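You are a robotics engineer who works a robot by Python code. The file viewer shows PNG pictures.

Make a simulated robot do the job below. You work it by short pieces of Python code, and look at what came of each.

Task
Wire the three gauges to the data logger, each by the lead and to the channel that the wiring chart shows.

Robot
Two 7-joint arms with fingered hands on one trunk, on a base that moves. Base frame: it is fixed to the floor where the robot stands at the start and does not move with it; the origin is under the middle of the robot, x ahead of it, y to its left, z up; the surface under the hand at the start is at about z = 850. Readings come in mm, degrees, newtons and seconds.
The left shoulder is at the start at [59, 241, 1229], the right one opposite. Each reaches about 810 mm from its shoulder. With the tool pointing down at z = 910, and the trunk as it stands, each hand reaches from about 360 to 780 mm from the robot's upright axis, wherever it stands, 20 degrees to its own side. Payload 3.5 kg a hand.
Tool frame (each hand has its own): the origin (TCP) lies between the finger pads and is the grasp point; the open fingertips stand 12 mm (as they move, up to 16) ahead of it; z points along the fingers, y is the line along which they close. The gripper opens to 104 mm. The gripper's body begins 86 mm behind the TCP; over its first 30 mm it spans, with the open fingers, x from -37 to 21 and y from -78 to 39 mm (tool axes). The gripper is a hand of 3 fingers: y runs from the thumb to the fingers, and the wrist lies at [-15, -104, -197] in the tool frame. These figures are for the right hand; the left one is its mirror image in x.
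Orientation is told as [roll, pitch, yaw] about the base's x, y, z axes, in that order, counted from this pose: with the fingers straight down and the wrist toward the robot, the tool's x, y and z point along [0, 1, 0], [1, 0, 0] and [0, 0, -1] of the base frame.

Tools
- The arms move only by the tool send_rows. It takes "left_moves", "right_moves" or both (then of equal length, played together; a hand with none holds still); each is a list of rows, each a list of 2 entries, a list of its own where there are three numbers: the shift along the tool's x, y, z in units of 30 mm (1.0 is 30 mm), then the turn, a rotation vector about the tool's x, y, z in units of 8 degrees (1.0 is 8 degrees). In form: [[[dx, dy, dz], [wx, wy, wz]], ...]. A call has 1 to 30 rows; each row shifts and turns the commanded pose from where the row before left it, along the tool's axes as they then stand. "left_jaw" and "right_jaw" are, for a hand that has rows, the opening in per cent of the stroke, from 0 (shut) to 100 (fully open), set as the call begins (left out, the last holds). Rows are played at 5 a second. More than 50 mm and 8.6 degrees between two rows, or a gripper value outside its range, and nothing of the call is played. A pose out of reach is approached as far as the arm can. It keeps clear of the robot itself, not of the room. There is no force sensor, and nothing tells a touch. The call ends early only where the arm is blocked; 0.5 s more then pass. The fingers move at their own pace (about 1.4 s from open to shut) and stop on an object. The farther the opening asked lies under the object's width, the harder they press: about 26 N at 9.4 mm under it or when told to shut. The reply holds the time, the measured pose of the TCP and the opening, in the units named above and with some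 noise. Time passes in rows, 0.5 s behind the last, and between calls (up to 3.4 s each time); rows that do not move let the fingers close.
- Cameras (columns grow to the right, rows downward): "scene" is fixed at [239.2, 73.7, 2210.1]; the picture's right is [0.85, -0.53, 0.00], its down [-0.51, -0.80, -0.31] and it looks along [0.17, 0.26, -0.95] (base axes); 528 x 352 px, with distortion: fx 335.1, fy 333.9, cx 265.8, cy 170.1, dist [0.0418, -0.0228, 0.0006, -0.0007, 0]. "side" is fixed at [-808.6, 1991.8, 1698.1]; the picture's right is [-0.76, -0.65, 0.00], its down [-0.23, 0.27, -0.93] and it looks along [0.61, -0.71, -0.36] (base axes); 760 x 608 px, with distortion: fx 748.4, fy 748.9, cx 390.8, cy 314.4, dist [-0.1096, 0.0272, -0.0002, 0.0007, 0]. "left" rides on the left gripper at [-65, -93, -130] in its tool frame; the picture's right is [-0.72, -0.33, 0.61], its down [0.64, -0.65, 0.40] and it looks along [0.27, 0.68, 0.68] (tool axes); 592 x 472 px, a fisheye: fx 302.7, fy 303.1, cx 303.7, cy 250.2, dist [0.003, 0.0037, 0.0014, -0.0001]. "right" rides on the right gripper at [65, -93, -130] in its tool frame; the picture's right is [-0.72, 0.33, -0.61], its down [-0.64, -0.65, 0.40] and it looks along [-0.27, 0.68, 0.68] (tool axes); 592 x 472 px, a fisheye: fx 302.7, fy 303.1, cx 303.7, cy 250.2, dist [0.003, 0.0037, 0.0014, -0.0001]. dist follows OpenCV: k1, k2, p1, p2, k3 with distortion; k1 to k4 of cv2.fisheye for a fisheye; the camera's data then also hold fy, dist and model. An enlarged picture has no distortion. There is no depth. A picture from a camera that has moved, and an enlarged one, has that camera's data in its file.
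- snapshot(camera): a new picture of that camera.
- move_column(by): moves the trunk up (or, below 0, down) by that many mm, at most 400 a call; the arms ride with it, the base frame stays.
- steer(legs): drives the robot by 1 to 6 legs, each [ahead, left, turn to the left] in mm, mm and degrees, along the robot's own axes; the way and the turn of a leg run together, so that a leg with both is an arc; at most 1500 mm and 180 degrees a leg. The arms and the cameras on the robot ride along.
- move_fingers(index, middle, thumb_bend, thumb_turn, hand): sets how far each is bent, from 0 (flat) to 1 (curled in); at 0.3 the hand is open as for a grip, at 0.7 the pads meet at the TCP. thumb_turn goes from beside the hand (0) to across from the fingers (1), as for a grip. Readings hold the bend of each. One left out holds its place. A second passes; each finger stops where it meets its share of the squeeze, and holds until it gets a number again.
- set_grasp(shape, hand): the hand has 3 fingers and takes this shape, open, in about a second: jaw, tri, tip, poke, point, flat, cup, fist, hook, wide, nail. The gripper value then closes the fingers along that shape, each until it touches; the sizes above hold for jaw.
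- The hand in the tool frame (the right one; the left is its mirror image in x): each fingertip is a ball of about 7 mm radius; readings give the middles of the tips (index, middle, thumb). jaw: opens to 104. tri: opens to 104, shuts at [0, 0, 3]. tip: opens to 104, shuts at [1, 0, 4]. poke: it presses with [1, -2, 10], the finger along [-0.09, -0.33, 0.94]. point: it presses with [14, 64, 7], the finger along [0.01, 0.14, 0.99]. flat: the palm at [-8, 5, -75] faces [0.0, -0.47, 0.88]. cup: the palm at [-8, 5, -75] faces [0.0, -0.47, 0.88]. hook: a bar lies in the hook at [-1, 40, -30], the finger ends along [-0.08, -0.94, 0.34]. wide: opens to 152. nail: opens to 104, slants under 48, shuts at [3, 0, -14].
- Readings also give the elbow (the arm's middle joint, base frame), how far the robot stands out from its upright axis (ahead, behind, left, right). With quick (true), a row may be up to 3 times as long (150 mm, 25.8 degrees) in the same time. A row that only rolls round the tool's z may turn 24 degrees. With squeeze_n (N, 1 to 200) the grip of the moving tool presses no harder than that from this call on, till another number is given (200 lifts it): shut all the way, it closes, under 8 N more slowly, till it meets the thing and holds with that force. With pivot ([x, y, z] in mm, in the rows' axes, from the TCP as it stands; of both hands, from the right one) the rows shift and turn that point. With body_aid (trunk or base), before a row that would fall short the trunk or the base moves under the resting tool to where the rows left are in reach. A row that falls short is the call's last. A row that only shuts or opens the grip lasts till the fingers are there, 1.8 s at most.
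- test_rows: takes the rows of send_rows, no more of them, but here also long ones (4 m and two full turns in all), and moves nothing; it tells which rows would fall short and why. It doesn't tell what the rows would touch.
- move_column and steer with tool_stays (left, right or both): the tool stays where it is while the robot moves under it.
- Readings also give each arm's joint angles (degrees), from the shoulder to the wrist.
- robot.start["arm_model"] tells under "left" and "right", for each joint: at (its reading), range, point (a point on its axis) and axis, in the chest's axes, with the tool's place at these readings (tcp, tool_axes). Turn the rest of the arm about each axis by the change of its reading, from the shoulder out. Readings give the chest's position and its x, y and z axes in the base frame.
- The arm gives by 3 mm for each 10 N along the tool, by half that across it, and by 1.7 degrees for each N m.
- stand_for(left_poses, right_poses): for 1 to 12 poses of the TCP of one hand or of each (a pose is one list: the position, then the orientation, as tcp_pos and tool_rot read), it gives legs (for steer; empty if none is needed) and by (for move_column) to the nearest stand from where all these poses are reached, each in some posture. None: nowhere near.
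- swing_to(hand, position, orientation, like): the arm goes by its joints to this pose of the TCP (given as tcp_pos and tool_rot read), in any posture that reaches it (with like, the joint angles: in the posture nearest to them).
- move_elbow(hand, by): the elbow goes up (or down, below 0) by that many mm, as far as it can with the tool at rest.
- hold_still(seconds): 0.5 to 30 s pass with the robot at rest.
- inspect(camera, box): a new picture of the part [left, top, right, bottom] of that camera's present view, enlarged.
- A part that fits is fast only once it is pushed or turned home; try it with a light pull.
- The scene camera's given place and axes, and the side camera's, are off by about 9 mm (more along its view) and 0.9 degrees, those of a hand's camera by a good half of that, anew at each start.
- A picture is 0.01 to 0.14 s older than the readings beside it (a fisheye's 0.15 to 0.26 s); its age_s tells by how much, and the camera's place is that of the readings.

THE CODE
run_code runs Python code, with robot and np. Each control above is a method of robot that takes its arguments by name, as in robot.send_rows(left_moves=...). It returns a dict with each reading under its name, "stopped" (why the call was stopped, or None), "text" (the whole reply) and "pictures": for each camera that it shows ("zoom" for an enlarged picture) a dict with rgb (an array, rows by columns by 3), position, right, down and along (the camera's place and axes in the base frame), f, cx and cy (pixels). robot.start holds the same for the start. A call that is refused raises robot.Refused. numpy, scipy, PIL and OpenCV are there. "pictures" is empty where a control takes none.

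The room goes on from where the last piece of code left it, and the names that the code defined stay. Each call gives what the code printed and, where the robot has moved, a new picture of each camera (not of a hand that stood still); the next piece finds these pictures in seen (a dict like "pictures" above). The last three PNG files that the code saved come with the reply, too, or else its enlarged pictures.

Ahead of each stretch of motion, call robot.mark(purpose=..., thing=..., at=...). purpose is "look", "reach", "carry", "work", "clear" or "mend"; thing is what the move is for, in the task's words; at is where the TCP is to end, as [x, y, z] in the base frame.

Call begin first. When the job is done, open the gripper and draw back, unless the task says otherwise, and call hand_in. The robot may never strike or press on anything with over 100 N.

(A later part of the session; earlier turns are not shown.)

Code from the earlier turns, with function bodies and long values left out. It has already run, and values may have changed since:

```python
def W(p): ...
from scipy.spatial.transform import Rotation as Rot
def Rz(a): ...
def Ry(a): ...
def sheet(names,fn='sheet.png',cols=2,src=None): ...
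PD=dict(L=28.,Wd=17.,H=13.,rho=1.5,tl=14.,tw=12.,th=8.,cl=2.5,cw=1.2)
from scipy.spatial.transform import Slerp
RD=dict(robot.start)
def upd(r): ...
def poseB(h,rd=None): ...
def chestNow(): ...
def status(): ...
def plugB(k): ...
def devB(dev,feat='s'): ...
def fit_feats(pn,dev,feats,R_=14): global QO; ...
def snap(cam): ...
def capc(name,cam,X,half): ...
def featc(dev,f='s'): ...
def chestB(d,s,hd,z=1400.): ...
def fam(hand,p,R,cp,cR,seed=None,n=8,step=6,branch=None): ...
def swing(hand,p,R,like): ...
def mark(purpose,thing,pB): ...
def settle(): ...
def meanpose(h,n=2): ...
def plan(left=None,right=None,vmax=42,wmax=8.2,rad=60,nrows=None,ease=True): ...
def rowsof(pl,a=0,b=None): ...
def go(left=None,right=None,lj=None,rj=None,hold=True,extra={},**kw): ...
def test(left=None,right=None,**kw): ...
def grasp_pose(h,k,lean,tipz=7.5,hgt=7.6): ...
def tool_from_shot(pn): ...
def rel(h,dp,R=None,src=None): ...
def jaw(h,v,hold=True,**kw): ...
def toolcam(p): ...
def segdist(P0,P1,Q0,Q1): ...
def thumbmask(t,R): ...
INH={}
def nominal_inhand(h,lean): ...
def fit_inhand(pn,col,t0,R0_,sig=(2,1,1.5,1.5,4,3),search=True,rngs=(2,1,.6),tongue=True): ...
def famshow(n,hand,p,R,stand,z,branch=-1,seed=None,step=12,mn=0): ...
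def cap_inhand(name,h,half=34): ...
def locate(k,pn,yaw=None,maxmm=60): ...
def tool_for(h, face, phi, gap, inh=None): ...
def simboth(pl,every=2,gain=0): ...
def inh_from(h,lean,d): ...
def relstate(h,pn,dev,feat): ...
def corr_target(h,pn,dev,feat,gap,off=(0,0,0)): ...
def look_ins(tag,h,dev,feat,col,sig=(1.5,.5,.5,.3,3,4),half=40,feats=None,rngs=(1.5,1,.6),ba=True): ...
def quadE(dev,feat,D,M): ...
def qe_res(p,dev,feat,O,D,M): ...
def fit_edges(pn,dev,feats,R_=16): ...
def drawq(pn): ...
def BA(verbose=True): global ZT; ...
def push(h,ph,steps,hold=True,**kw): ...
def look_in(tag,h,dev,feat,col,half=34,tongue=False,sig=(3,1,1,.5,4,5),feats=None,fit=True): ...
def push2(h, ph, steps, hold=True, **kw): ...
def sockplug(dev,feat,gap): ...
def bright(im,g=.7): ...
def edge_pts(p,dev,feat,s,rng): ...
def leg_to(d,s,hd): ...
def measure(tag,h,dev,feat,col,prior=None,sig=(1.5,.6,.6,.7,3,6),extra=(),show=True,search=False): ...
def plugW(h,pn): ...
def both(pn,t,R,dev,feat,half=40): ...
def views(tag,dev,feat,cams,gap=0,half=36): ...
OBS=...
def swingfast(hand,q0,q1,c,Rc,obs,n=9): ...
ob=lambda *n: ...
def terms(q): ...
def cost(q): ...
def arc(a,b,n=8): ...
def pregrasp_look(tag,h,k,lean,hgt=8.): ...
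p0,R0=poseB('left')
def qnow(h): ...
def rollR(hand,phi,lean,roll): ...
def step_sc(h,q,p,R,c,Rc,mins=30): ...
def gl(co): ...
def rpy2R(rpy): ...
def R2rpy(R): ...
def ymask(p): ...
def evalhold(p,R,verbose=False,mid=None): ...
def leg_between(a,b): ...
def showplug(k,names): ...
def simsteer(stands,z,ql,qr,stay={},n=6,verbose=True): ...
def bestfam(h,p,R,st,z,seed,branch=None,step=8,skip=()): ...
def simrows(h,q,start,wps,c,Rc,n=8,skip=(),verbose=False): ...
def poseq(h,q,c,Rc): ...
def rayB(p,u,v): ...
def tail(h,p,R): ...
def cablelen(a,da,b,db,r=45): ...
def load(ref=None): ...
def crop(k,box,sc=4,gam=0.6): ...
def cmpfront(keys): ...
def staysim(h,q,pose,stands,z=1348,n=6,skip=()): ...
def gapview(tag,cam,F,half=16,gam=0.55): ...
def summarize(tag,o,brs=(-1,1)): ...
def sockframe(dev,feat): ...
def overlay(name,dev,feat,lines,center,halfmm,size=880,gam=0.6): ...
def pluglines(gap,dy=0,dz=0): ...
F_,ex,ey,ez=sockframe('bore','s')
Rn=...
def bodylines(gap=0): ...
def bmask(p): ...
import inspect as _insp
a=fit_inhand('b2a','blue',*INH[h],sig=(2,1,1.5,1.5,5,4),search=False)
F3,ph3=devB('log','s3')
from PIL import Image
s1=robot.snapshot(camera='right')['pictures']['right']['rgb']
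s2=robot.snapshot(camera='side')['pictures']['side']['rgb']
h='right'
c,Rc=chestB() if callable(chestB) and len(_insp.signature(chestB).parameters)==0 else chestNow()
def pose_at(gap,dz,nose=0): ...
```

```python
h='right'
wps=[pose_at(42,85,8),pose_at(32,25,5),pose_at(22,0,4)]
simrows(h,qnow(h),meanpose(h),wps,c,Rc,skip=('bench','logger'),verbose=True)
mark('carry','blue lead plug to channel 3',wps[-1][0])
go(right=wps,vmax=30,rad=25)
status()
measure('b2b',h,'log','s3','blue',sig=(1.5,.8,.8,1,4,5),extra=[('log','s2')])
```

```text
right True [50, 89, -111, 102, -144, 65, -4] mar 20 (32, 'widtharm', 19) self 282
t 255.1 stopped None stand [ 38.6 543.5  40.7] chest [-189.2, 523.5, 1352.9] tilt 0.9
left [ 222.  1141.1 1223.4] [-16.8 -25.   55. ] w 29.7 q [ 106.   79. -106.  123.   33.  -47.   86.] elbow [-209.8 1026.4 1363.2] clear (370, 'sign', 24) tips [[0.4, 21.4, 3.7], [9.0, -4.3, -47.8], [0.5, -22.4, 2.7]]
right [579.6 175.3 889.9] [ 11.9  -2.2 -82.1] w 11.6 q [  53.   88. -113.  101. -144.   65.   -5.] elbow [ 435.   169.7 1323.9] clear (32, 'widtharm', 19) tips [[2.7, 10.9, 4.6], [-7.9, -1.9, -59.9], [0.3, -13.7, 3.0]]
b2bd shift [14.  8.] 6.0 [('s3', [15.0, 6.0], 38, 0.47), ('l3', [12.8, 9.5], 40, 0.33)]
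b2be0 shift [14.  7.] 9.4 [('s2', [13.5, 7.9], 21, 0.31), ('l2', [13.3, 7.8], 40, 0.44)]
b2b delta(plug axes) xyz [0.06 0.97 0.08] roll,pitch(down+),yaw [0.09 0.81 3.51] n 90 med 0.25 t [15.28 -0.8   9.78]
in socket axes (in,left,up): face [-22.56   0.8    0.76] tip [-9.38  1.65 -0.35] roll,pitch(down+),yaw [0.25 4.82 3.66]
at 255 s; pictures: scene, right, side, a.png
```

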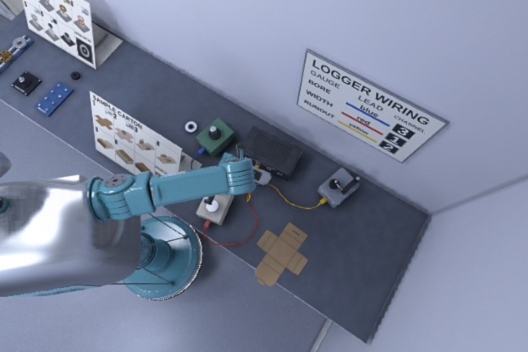

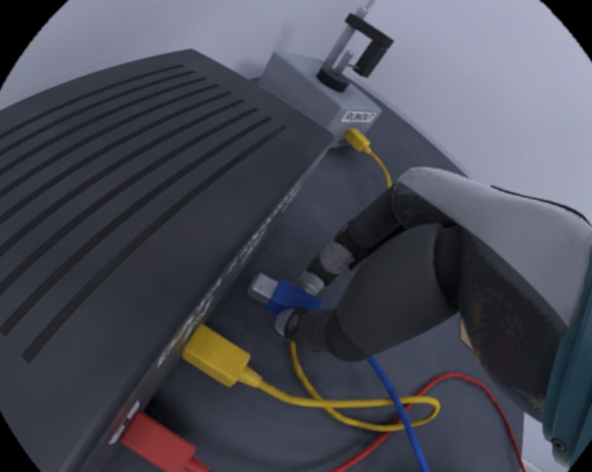

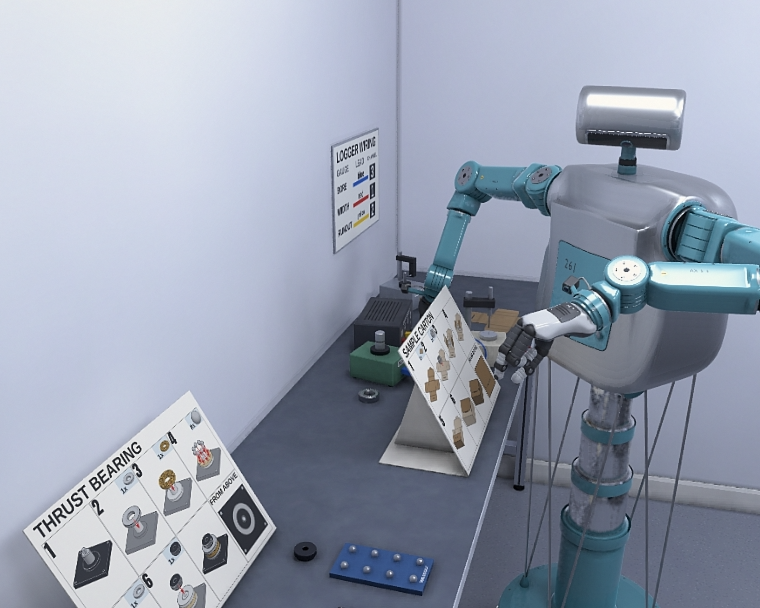

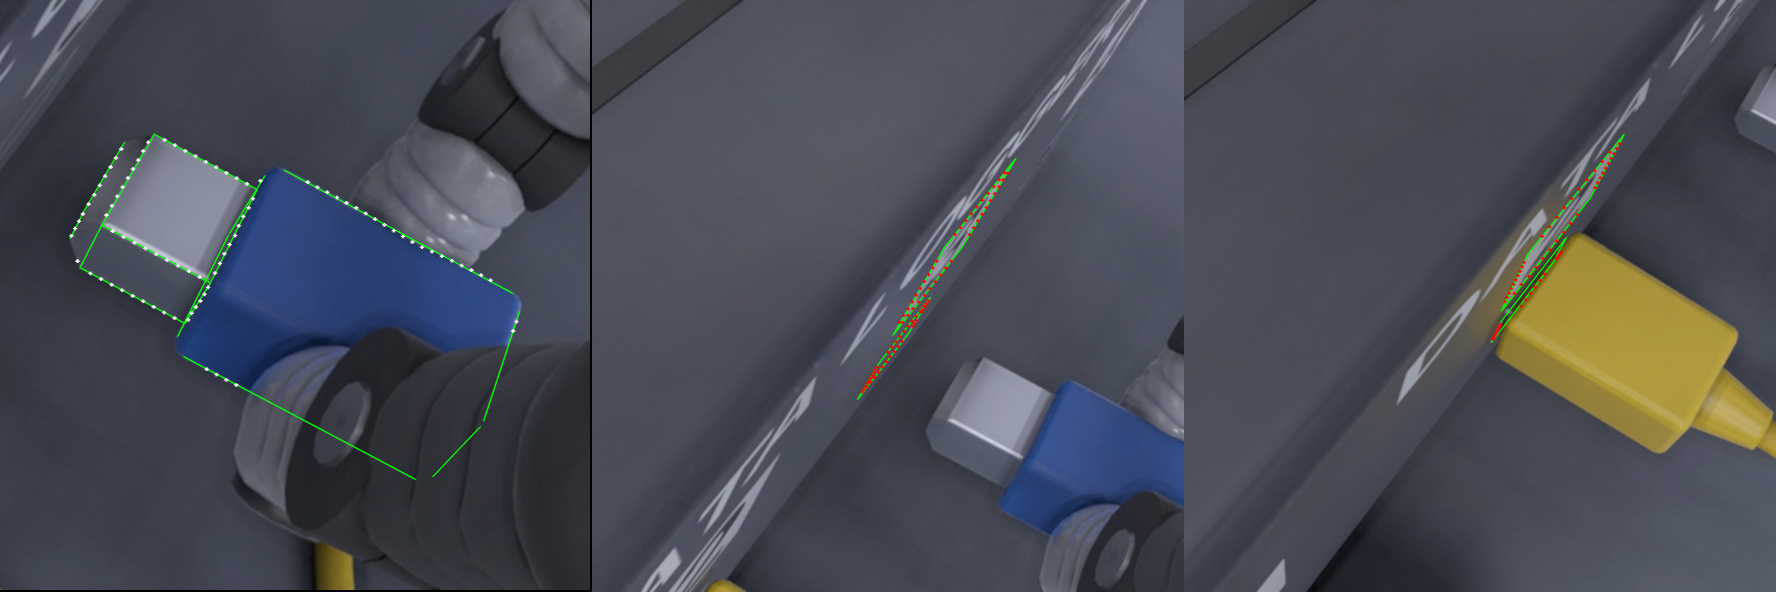

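```python
im1=overlay('b2be0','log','s2',pluglines(0.6),[-10,0,0],24,size=700)
im2=overlay('b2bd','log','s3',pluglines(22.5),[-14,0,0],24,size=700)
sheet([im1,im2],'a.png',2)
print(devB('log','s3'),devB('log','s2'))
```

```text
(array([621.2, 178.9, 882.4]), np.float64(5.219297391566233)) (array([616.6, 228.7, 882.4]), np.float64(5.219297391566233))
at 255 s; pictures: a.png
```

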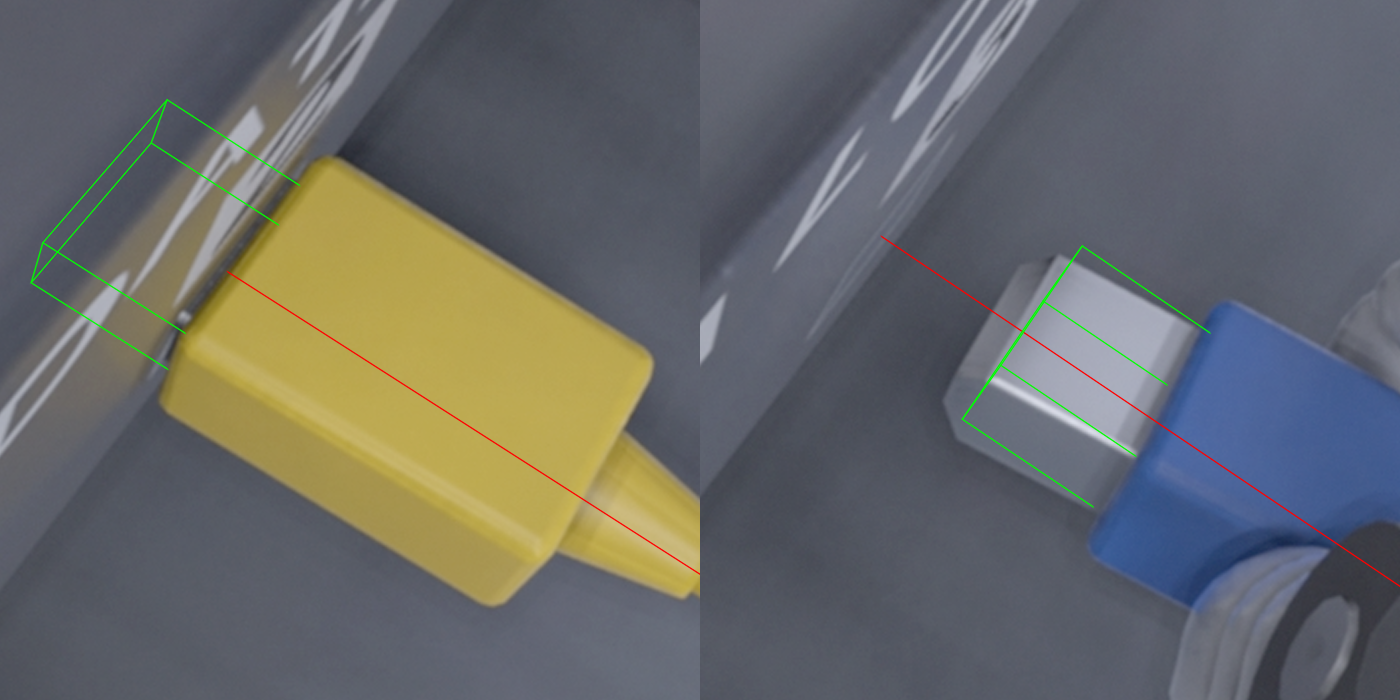

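```python
h='right'
F3,ph3=devB('log','s3')
ref=load()
mark('work','blue lead plug into channel 3',tool_for(h,F3,ph3,0)[0])
push2(h,ph3,[(3,0.15,-0.9,-1.8,-2),(3,0.1,-0.8,-1.8,-2),(2,0,0,0),(2,0,0,0),(2,0,0,0)])
print('load',load(ref))
cap_inhand('b2c',h); a=fit_inhand('b2c','blue',*INH[h],sig=(1.5,.8,.8,1,4,5),search=False,tongue=False)
capc('b2cd',h,featc('log','s3'),36)
im2=overlay('b2cd','log','s3',pluglines(10),[-10,0,0],22,size=700)
Image.fromarray(im2).save('a.png')
Image.fromarray(bright(a[2],.8)).save('b.png')
```

```text
moved [13.8 -1.2 -1.9] tips [[1.1, 11.5, 4.2], [-8.0, -3.3, -58.6], [0.3, -13.7, 3.0]] w 11.0 chest [-189.4, 523.4, 1352.9]
load [ 0.1 -0.2]
b2c delta(plug axes) xyz [-0.71  0.38 -0.23] roll,pitch(down+),yaw [-0.04  1.67  0.12] n 41 med 0.43 t [14.52 -1.18  9.78]
at 257 s; pictures: scene, right, side, a.png, b.png
```

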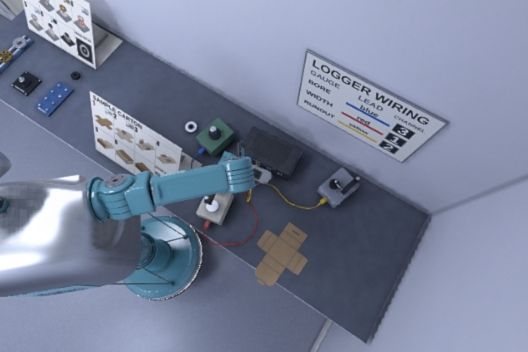

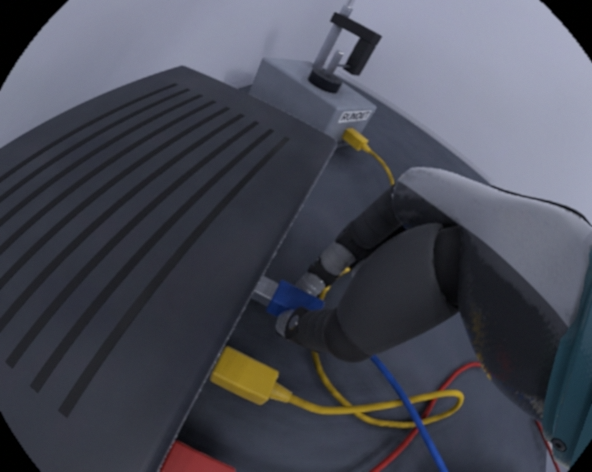

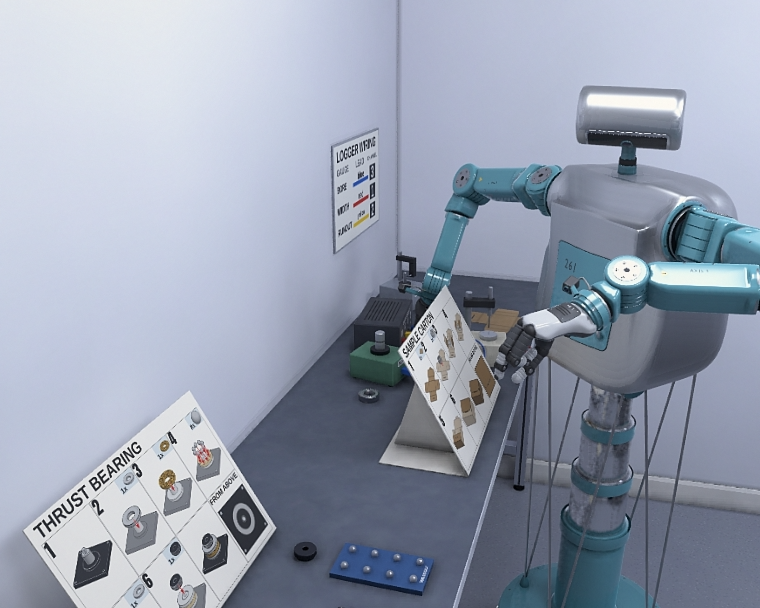

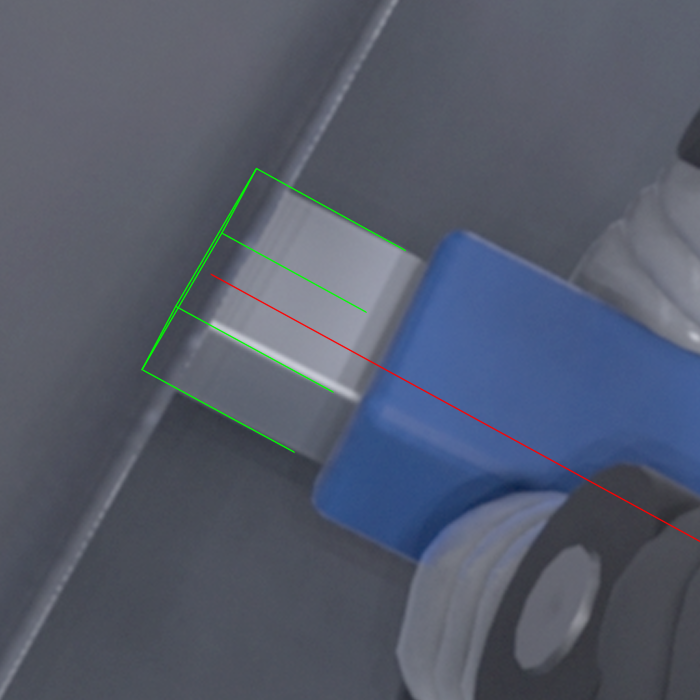

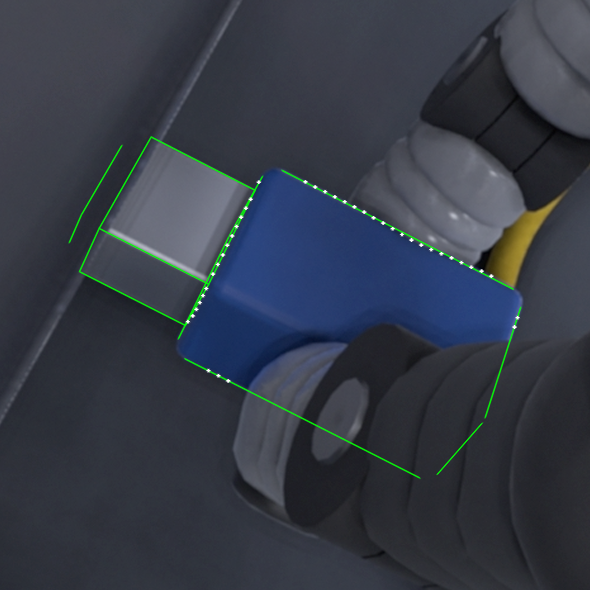

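```python
h='right'
push2(h,ph3,[(2.5,0.2,0,0),(2.5,0.2,0,0),(2.5,0.3,0,-0.5),(2.5,0.3,-0.2,-0.5),(2.5,0.3,-0.2,-0.6),(2.2,0.3,-0.2,-0.6),(2.2,0.3,-0.2,-0.6),(2.2,0.3,0,-0.6)])
print('load',load(ref))
capc('b2dd',h,featc('log','s3'),36)
im2=overlay('b2dd','log','s3',pluglines(0),[-12,0,0],24,size=800)
Image.fromarray(im2).save('a.png')
```

```text
moved [12.9  0.9 -0.6] tips [[0.2, 12.1, 3.9], [-8.0, -3.3, -58.6], [-1.7, -13.1, 1.6]] w 9.8 chest [-190.9, 523.4, 1354.9]
load [ 1.2 -1. ]
at 260 s; pictures: scene, right, side, a.png
```

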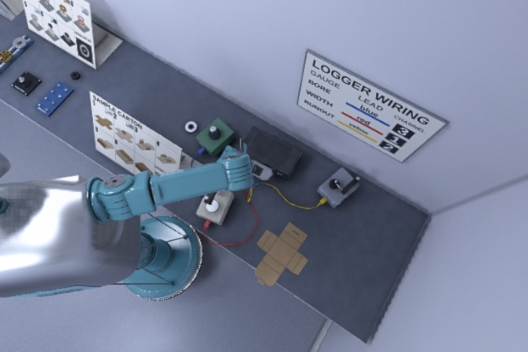

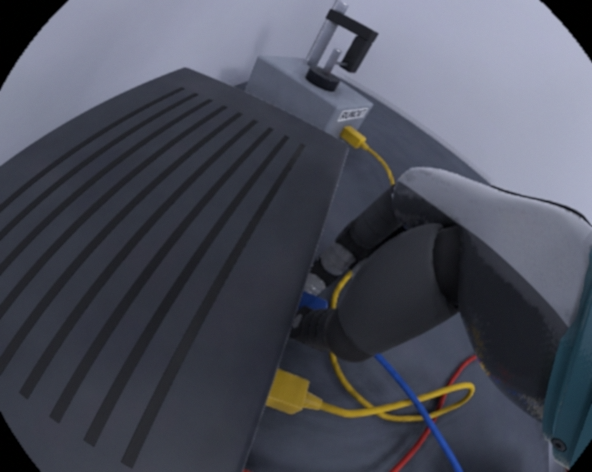

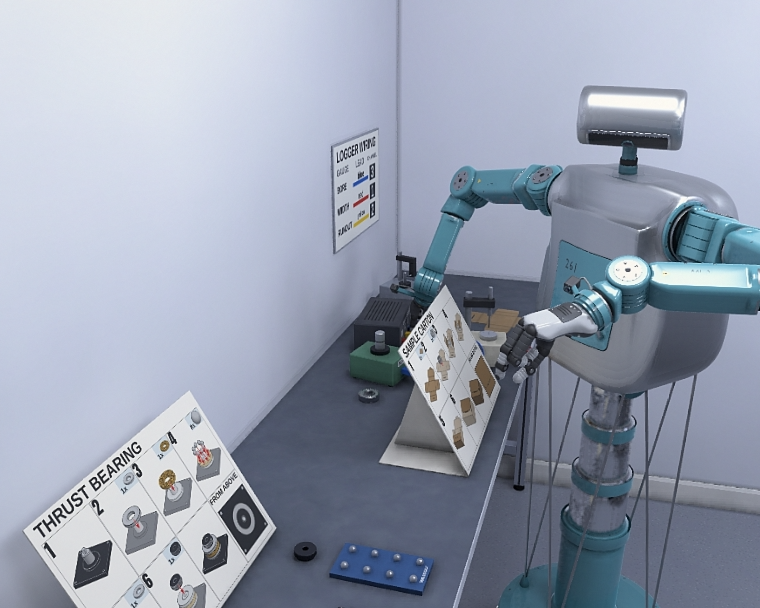

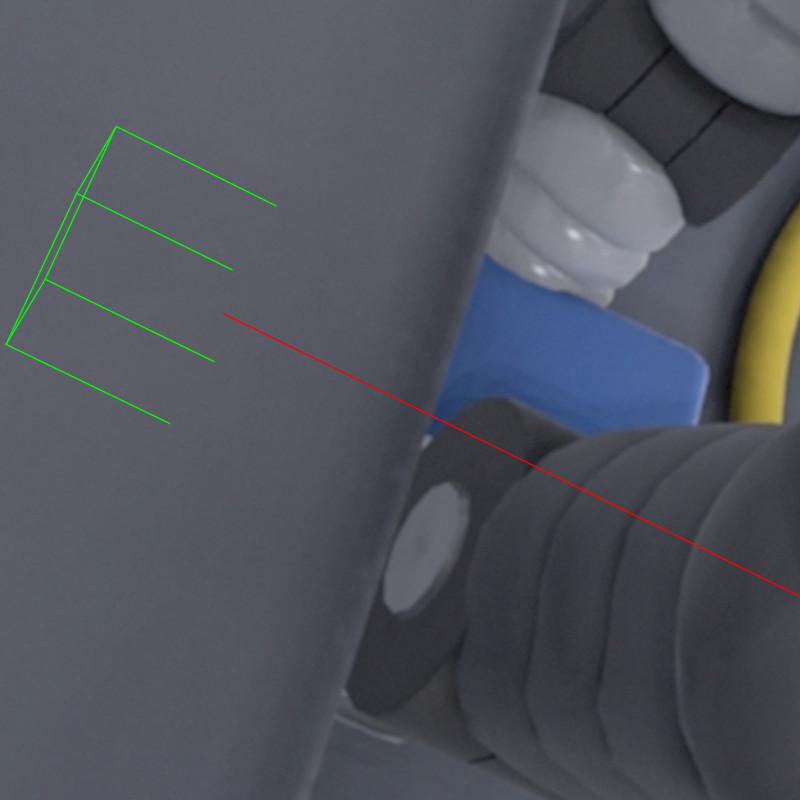

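```python
capc('b2e3',h,W(F3-Rz(ph3)@[22,0,0]),30); F2,ph2=devB('log','s2'); capc('b2e2',h,W(F2-Rz(ph3)@[22,0,0]),30)
im3=overlay('b2e3','log','s3',bodylines(),[-20,0,0],20,size=800)
im2=overlay('b2e2','log','s2',bodylines(),[-20,0,0],20,size=800)
sheet([im3,im2],'a.png',2)
print(meanpose(h)[0], Rz(ph3).T@(meanpose(h)[0]-F3))
```

```text
[606.3 177.3 887.2] [-15.   -0.2   4.8]
at 260 s; pictures: a.png
```

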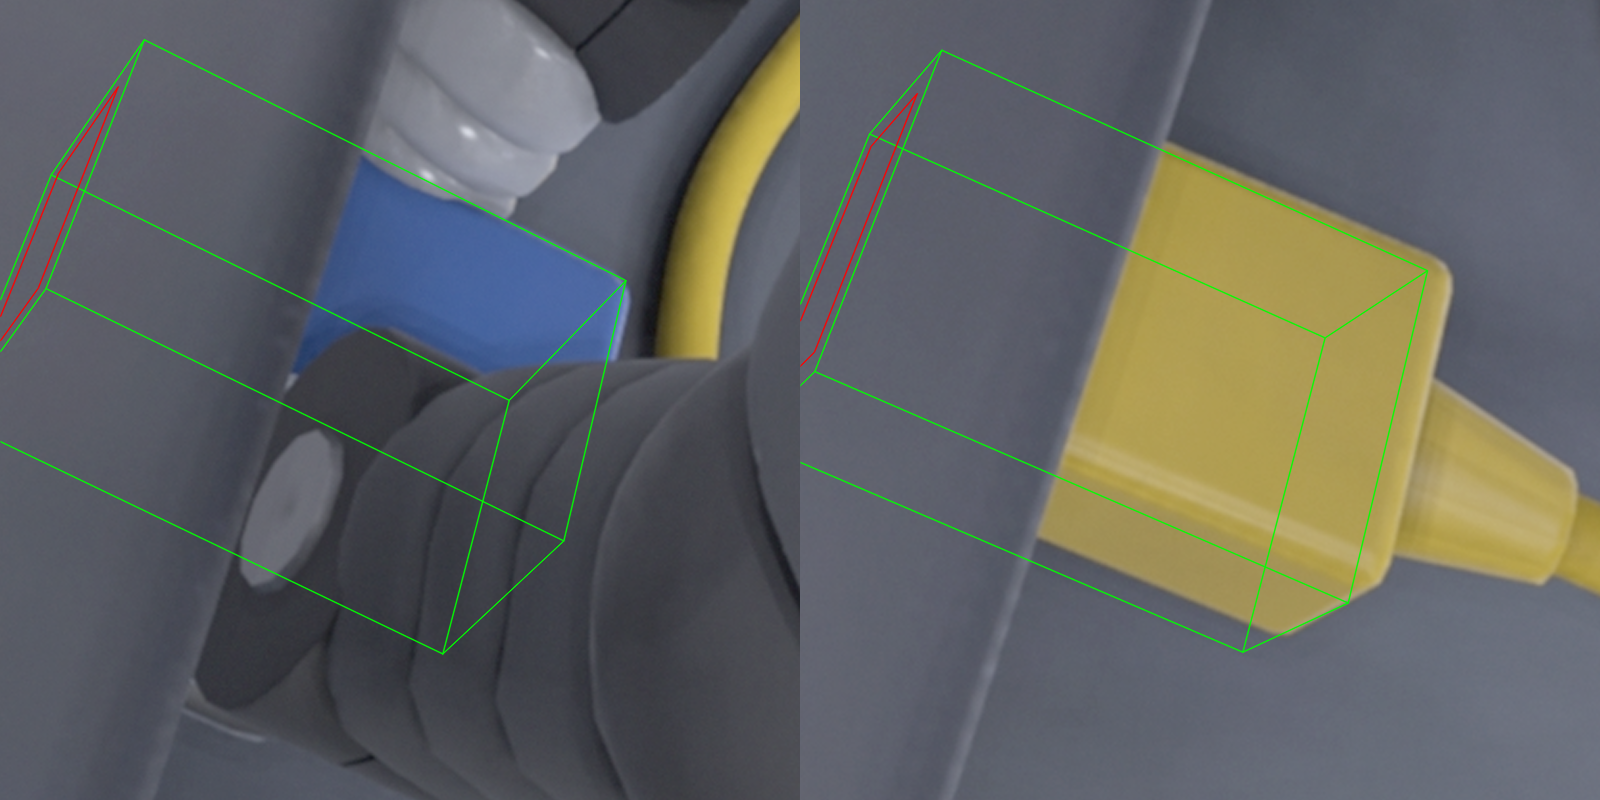

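```python
h='right'
mark('work','light pull on the blue plug in channel 3',meanpose(h)[0]-Rz(ph3)@[4,0,0])
push2(h,ph3,[(-3.5,-0.4,0,0.8),(-3,-0.4,0,0.8),(-2.5,-0.3,0,0.6),(-2,-0.2,0,0.3)])
print('load',load(ref))
capc('b2f3',h,W(F3-Rz(ph3)@[22,0,0]),30); capc('b2f2',h,W(F2-Rz(ph3)@[22,0,0]),30)
im3=overlay('b2f3','log','s3',bodylines(),[-16,0,0],20,size=800)
im2=overlay('b2f2','log','s2',bodylines(),[-16,0,0],20,size=800)
sheet([im3,im2],'a.png',2)
```

```text
moved [-4.   0.6  0.7] tips [[1.4, 10.1, 4.0], [-8.0, -3.3, -58.6], [2.7, -12.7, 3.0]] w 9.4 chest [-187.6, 524.0, 1352.9]
load [-0.2  0. ]
at 261 s; pictures: scene, right, side, a.png
```

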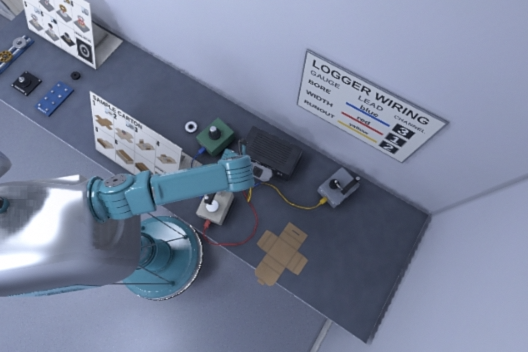

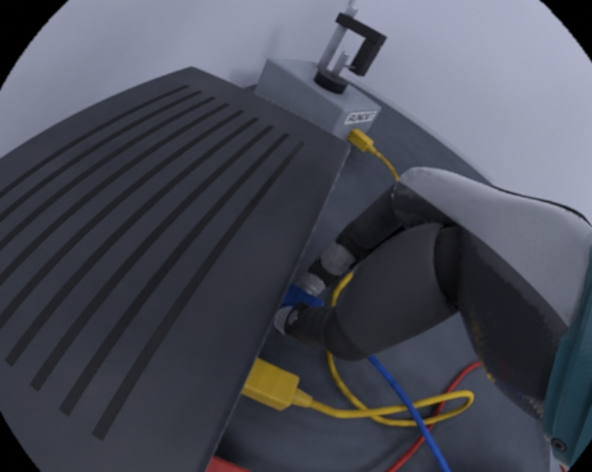

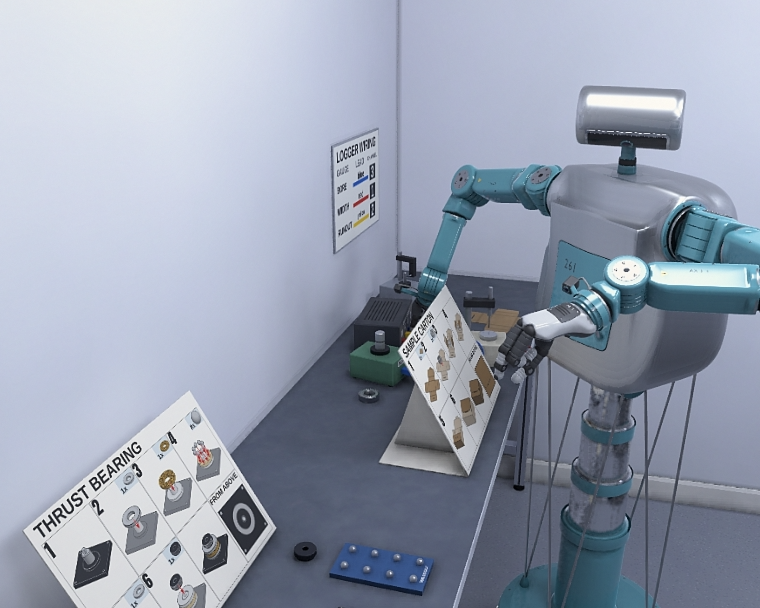

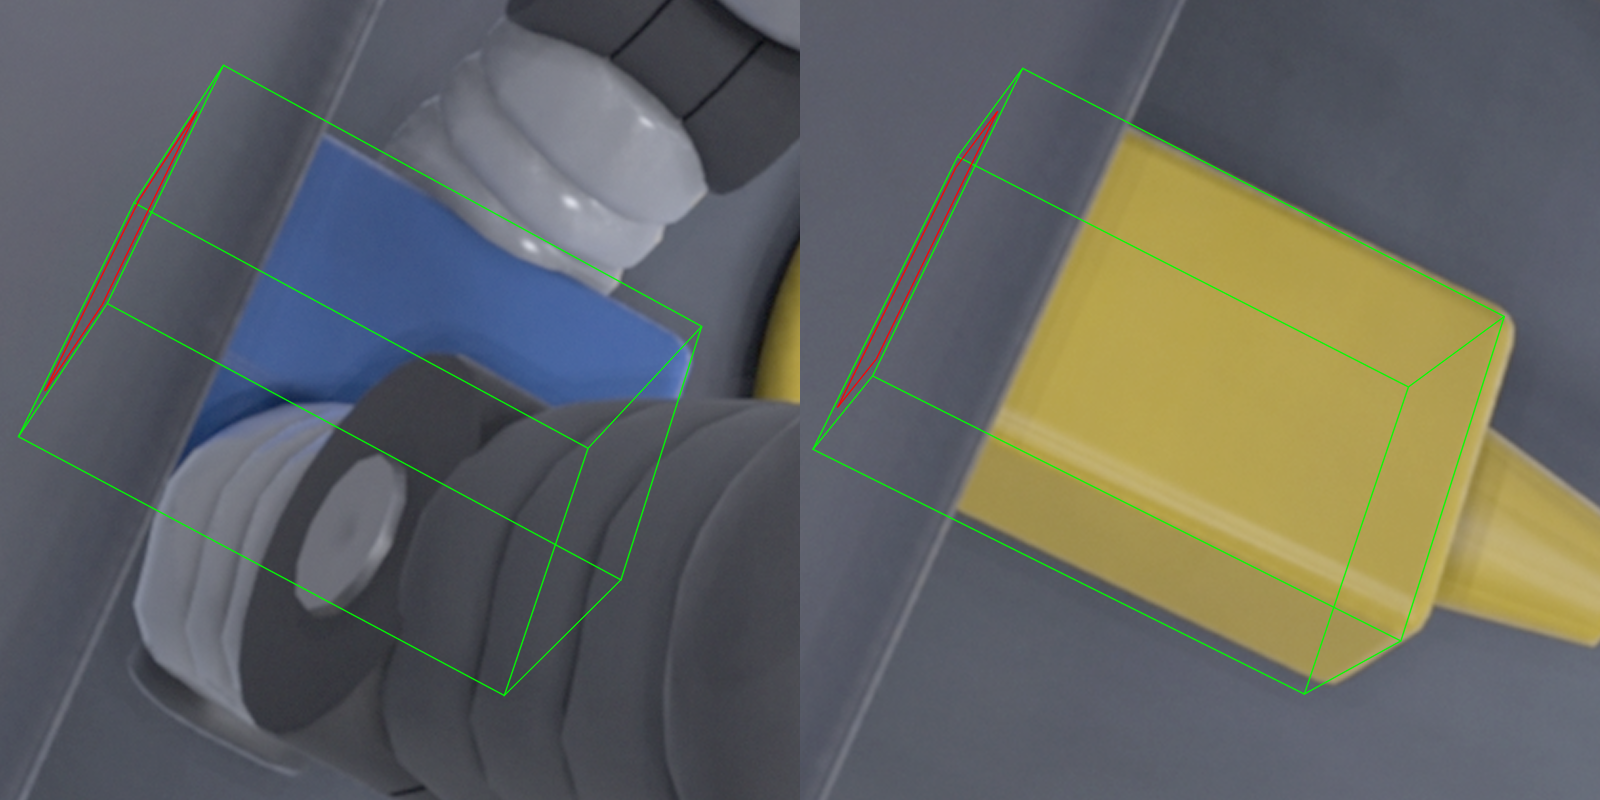

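```python
h='right'
c,Rc=chestB()
p0,Rn=meanpose(h)
inh2=nominal_inhand(h,11)
pY,RY=tool_for(h,F2,ph2,2.0,inh=inh2)
print(p0,pY,Rz(ph2).T@(pY-F2))
ex=Rz(ph3)@[1,0,0]
wps=[(p0-ex*2+[0,0,14],Rn),(p0-ex*4+[0,0,32],Slerp([0,1],Rot.from_matrix([Rn,RY]))(0.3).as_matrix()),(pY-ex*3+[0,0,32],RY),(pY+[0,0,12],RY),(pY,RY)]
Q,ok,mar,cl,sc=simrows(h,qnow(h),(p0,Rn),wps,c,Rc,skip=('bench','logger'),verbose=True)
simrows(h,qnow(h),(p0,Rn),wps,c,Rc,skip=('bench',),verbose=True)
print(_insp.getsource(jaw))
```

```text
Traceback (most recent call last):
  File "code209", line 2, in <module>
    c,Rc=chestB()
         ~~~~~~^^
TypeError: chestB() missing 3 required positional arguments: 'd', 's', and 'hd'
at 261 s; pictures: none, as the robot has not moved
```

```python
h='right'
c,Rc=chestNow()
p0,Rn=meanpose(h)
inh2=nominal_inhand(h,11)
pY,RY=tool_for(h,F2,ph2,2.0,inh=inh2)
print(p0,pY,Rz(ph2).T@(pY-F2))
ex=Rz(ph3)@[1,0,0]
wps=[(p0-ex*2+[0,0,14],Rn),(p0-ex*4+[0,0,32],Slerp([0,1],Rot.from_matrix([Rn,RY]))(0.3).as_matrix()),(pY-ex*3+[0,0,32],RY),(pY+[0,0,12],RY),(pY,RY)]
Q,ok,mar,cl,sc=simrows(h,qnow(h),(p0,Rn),wps,c,Rc,skip=('bench','logger'),verbose=True)
_=simrows(h,qnow(h),(p0,Rn),wps,c,Rc,skip=('bench',),verbose=True)
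```

```text
[602.2 177.5 887.9] [597.5 227.5 886.7] [-19.1   0.5   4.2]
right True [55, 83, -109, 100, -136, 70, -7] mar 21 (45, 'widtharm', 19) self 280
right True [55, 83, -109, 100, -136, 70, -7] mar 21 (25, 'logger', 23) self 280
at 261 s; pictures: none, as the robot has not moved
```

```python
h='right'
mark('clear','blue lead plug in channel 3',wps[1][0])
jaw(h,26,hold=False)
mark('reach','yellow lead plug in channel 2',pY)
go(right=wps,vmax=18,rad=12)
status()
print(Rz(ph2).T@(meanpose(h)[0]-F2))
capc('y9a',h,W(F2-Rz(ph3)@[16,0,0]),34)
im2=overlay('y9a','log','s2',bodylines(),[-16,0,0],28,size=800)
Image.fromarray(im2).save('a.png')
```

```text
t 265.5 stopped None stand [ 38.6 543.5  40.7] chest [-188.5, 525.2, 1346.8] tilt 1.0
left [ 221.7 1141.9 1223. ] [-16.8 -25.   55. ] w 29.7 q [ 106.   79. -105.  123.   35.  -47.   85.] elbow [-216.1 1023.5 1357.9] clear (370, 'sign', 24) tips [[0.4, 21.4, 3.7], [9.0, -4.3, -47.8], [0.5, -22.4, 2.7]]
right [596.5 226.1 886.7] [ 11.   -0.2 -85. ] w 25.7 q [  55.   84. -108.  100. -136.   70.   -8.] elbow [ 451.4  187.5 1303.6] clear (24, 'logger', 23) tips [[-0.9, 19.9, 4.0], [-8.5, -4.0, -47.3], [-0.4, -21.9, 1.6]]
[-20.3  -0.7   4.1]
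at 266 s; pictures: scene, right, side, a.png
```

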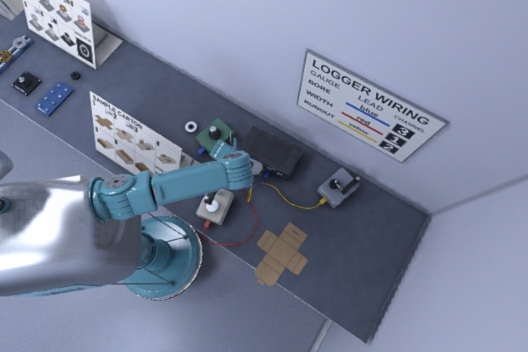

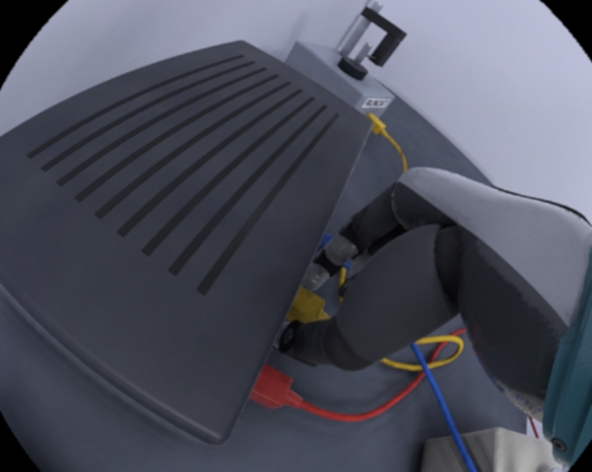

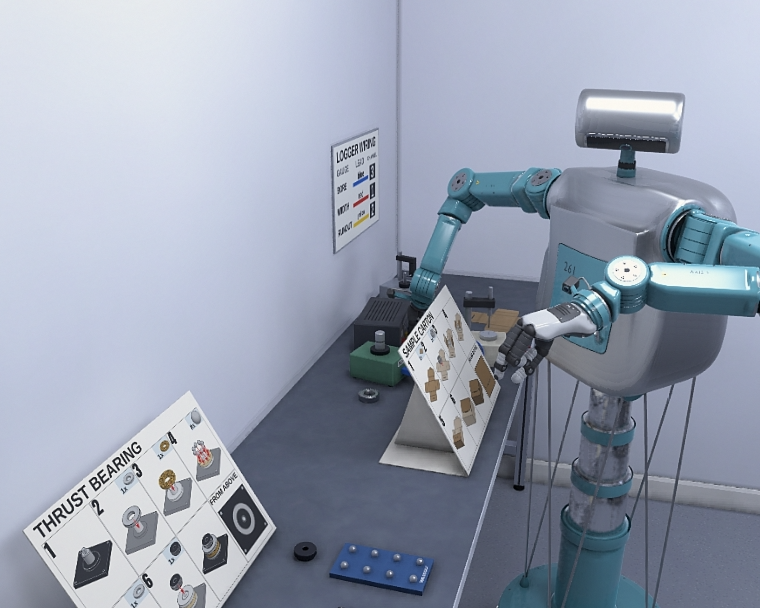

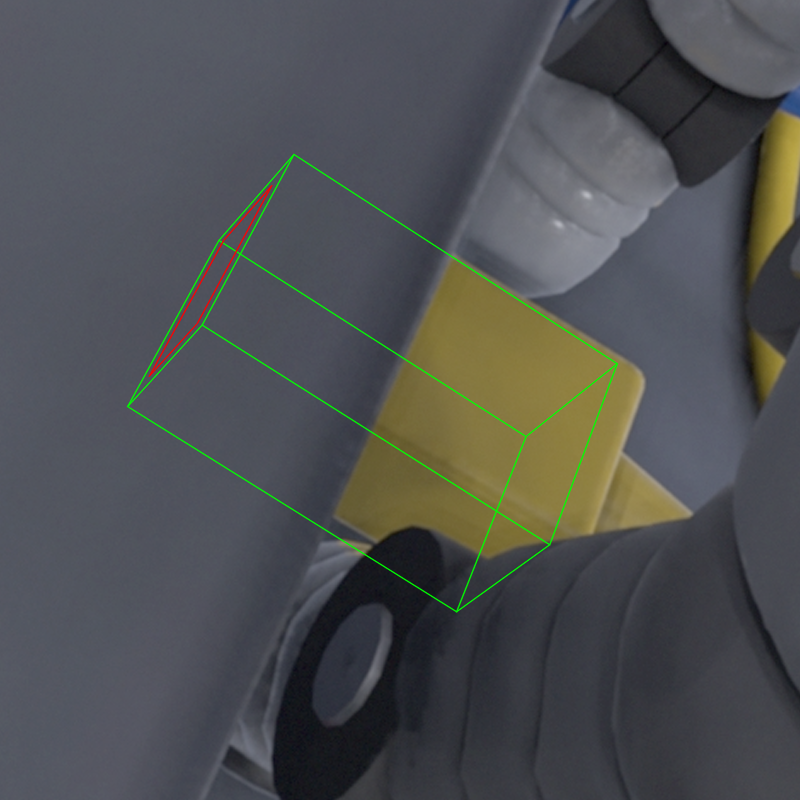

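```python
h='right'
ref=load()
mark('work','yellow lead plug home in channel 2',meanpose(h)[0]+Rz(ph2)@[4,0,0])
jaw(h,0,hold=False)
print('load',load(ref),RD['right_fingertips'],RD['right_gripper_width'])
push2(h,ph2,[(2.5,0.4,0,-0.5),(2.5,0.4,-0.2,-0.6),(2.2,0.4,-0.2,-0.6),(2.0,0.3,-0.2,-0.6),(1.5,0.3,0,-0.5)])
print('load',load(ref))
F1,ph1=devB('log','s1')
capc('y9b',h,W(F2-Rz(ph3)@[16,0,0]),34); capc('y9c',h,W(F1-Rz(ph3)@[16,0,0]),34)
im2=overlay('y9b','log','s2',bodylines(),[-18,0,0],22,size=800)
im1=overlay('y9c','log','s1',bodylines(),[-18,0,0],22,size=800)
sheet([im2,im1],'a.png',2)
```

```text
load [0.1 0.1] [[0.8, 10.9, 4.6], [-9.3, -2.6, -52.8], [0.3, -13.2, 3.2]] 7.1
moved [ 4.8  0.8 -0.8] tips [[0.8, 10.9, 4.6], [-8.6, -2.2, -59.2], [-3.6, -12.9, 1.7]] w 7.0 chest [-190.7, 523.5, 1348.0]
load [ 1.3 -0.6]
at 269 s; pictures: scene, right, side, a.png
```

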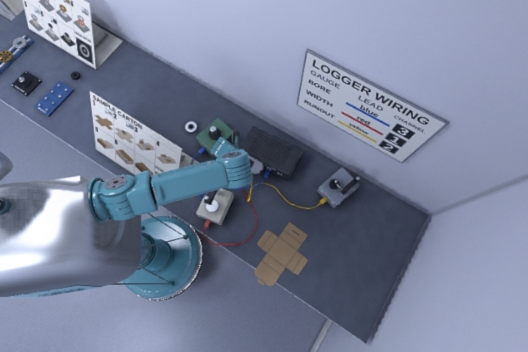

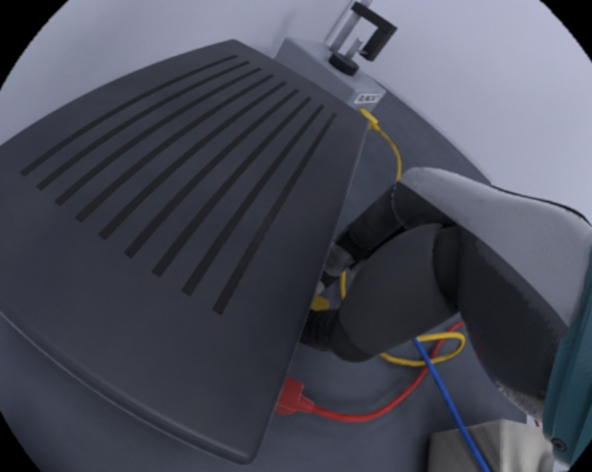

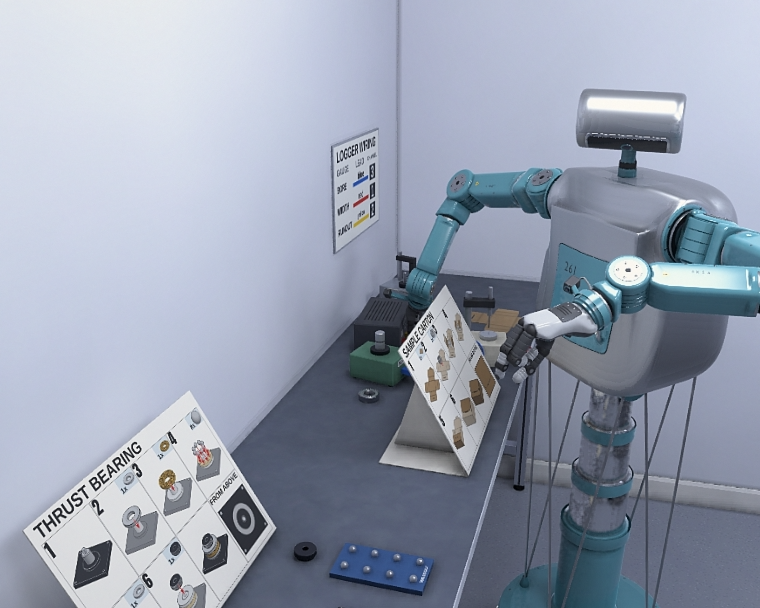

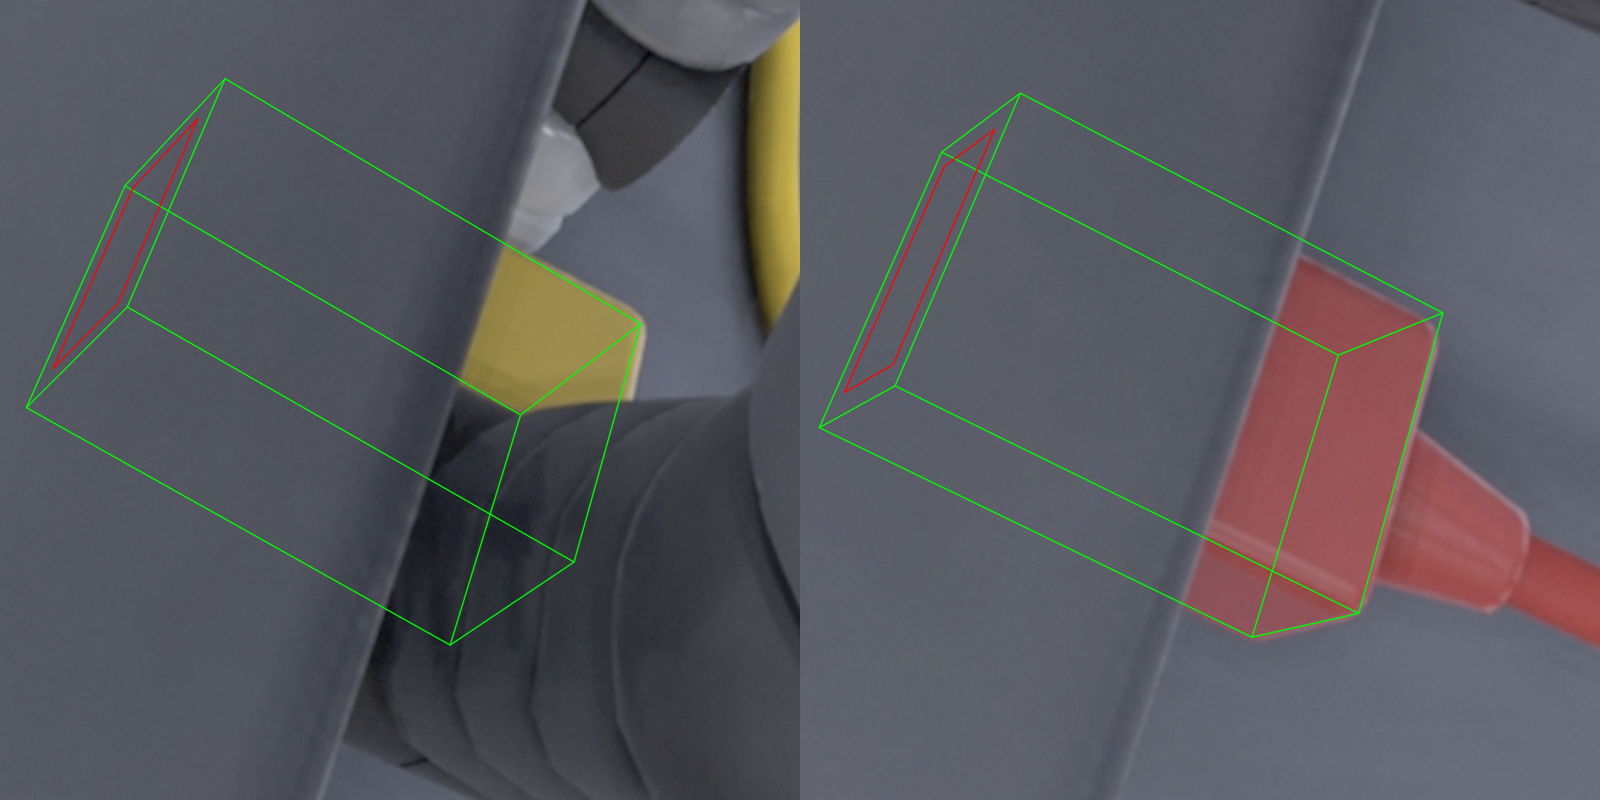

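```python
h='right'
push2(h,ph2,[(1.5,0.2,-0.2,-0.3),(0,0,0,0),(-3.5,-0.6,0.2,1.0),(-3.5,-0.6,0.2,1.0),(-3,-0.5,0.2,0.8)],hold=False)
print('load',load(ref))
c,Rc=chestNow()
p0,Rn=poseB(h) if len(_insp.signature(poseB).parameters)==1 else meanpose(h)
ex=Rz(ph2)@[1,0,0]
R1=Rz(ph2)@Ry(-6)@Rz(ph2).T@Rn
wpsO=[(p0-ex*3+[0,0,20],Rn),(p0-ex*12+[0,-8,55],Rn),(p0-ex*30+[0,-25,110],R1)]
Q,ok,mar,cl,sc=simrows(h,qnow(h),(p0,Rn),wpsO,c,Rc,skip=('bench','logger'),verbose=True)
print(ok,cl,wpsO[-1][0])
assert ok and cl[0]>25
mark('clear','yellow lead plug in channel 2',wpsO[-1][0])
jaw(h,28,hold=False)
settle()
go(right=wpsO,vmax=30,rad=20)
status()
ims=[]
for ft in ('s1','s2','s3'):
    F,ph=devB('log',ft); capc('z1'+ft,h,W(F-Rz(ph)@[10,0,0]),30)
    ims.append(overlay('z1'+ft,'log',ft,[],[-8,0,0],22,size=640))
sheet(ims,'a.png',3)
```

```text
moved [-1.   0.1  0.2] tips [[0.8, 10.9, 4.6], [-8.6, -2.2, -59.2], [0.7, -12.6, 2.7]] w 7.3 chest [-188.9, 525.0, 1347.4]
load [ 0.3 -0.1]
right True [60, 106, -103, 123, -140, 79, -9] mar 21 (69, 'widtharm', 20) self 280
True (69, 'widtharm', 20) [570.4 199.4 996. ]
t 274.5 stopped None stand [ 38.6 543.5  40.7] chest [-188.5, 526.1, 1345.3] tilt 1.0
left [ 223.4 1140.6 1224.1] [-16.8 -25.   55. ] w 29.7 q [ 106.   79. -105.  123.   35.  -47.   85.] elbow [-214.2 1023.5 1356.3] clear (370, 'sign', 24) tips [[0.4, 21.4, 3.7], [9.0, -4.3, -47.8], [0.5, -22.4, 2.7]]
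right [570.3 202.  997.8] [ 16.9  -0.  -87. ] w 29.4 q [  60.  106. -102.  124. -140.   80.   -9.] elbow [ 381.3  127.  1369.8] clear (76, 'widtharm', 20) tips [[-0.1, 22.3, 3.4], [-8.3, -3.8, -47.0], [-0.1, -23.3, 2.6]]
at 274 s; pictures: scene, right, side, a.png
```

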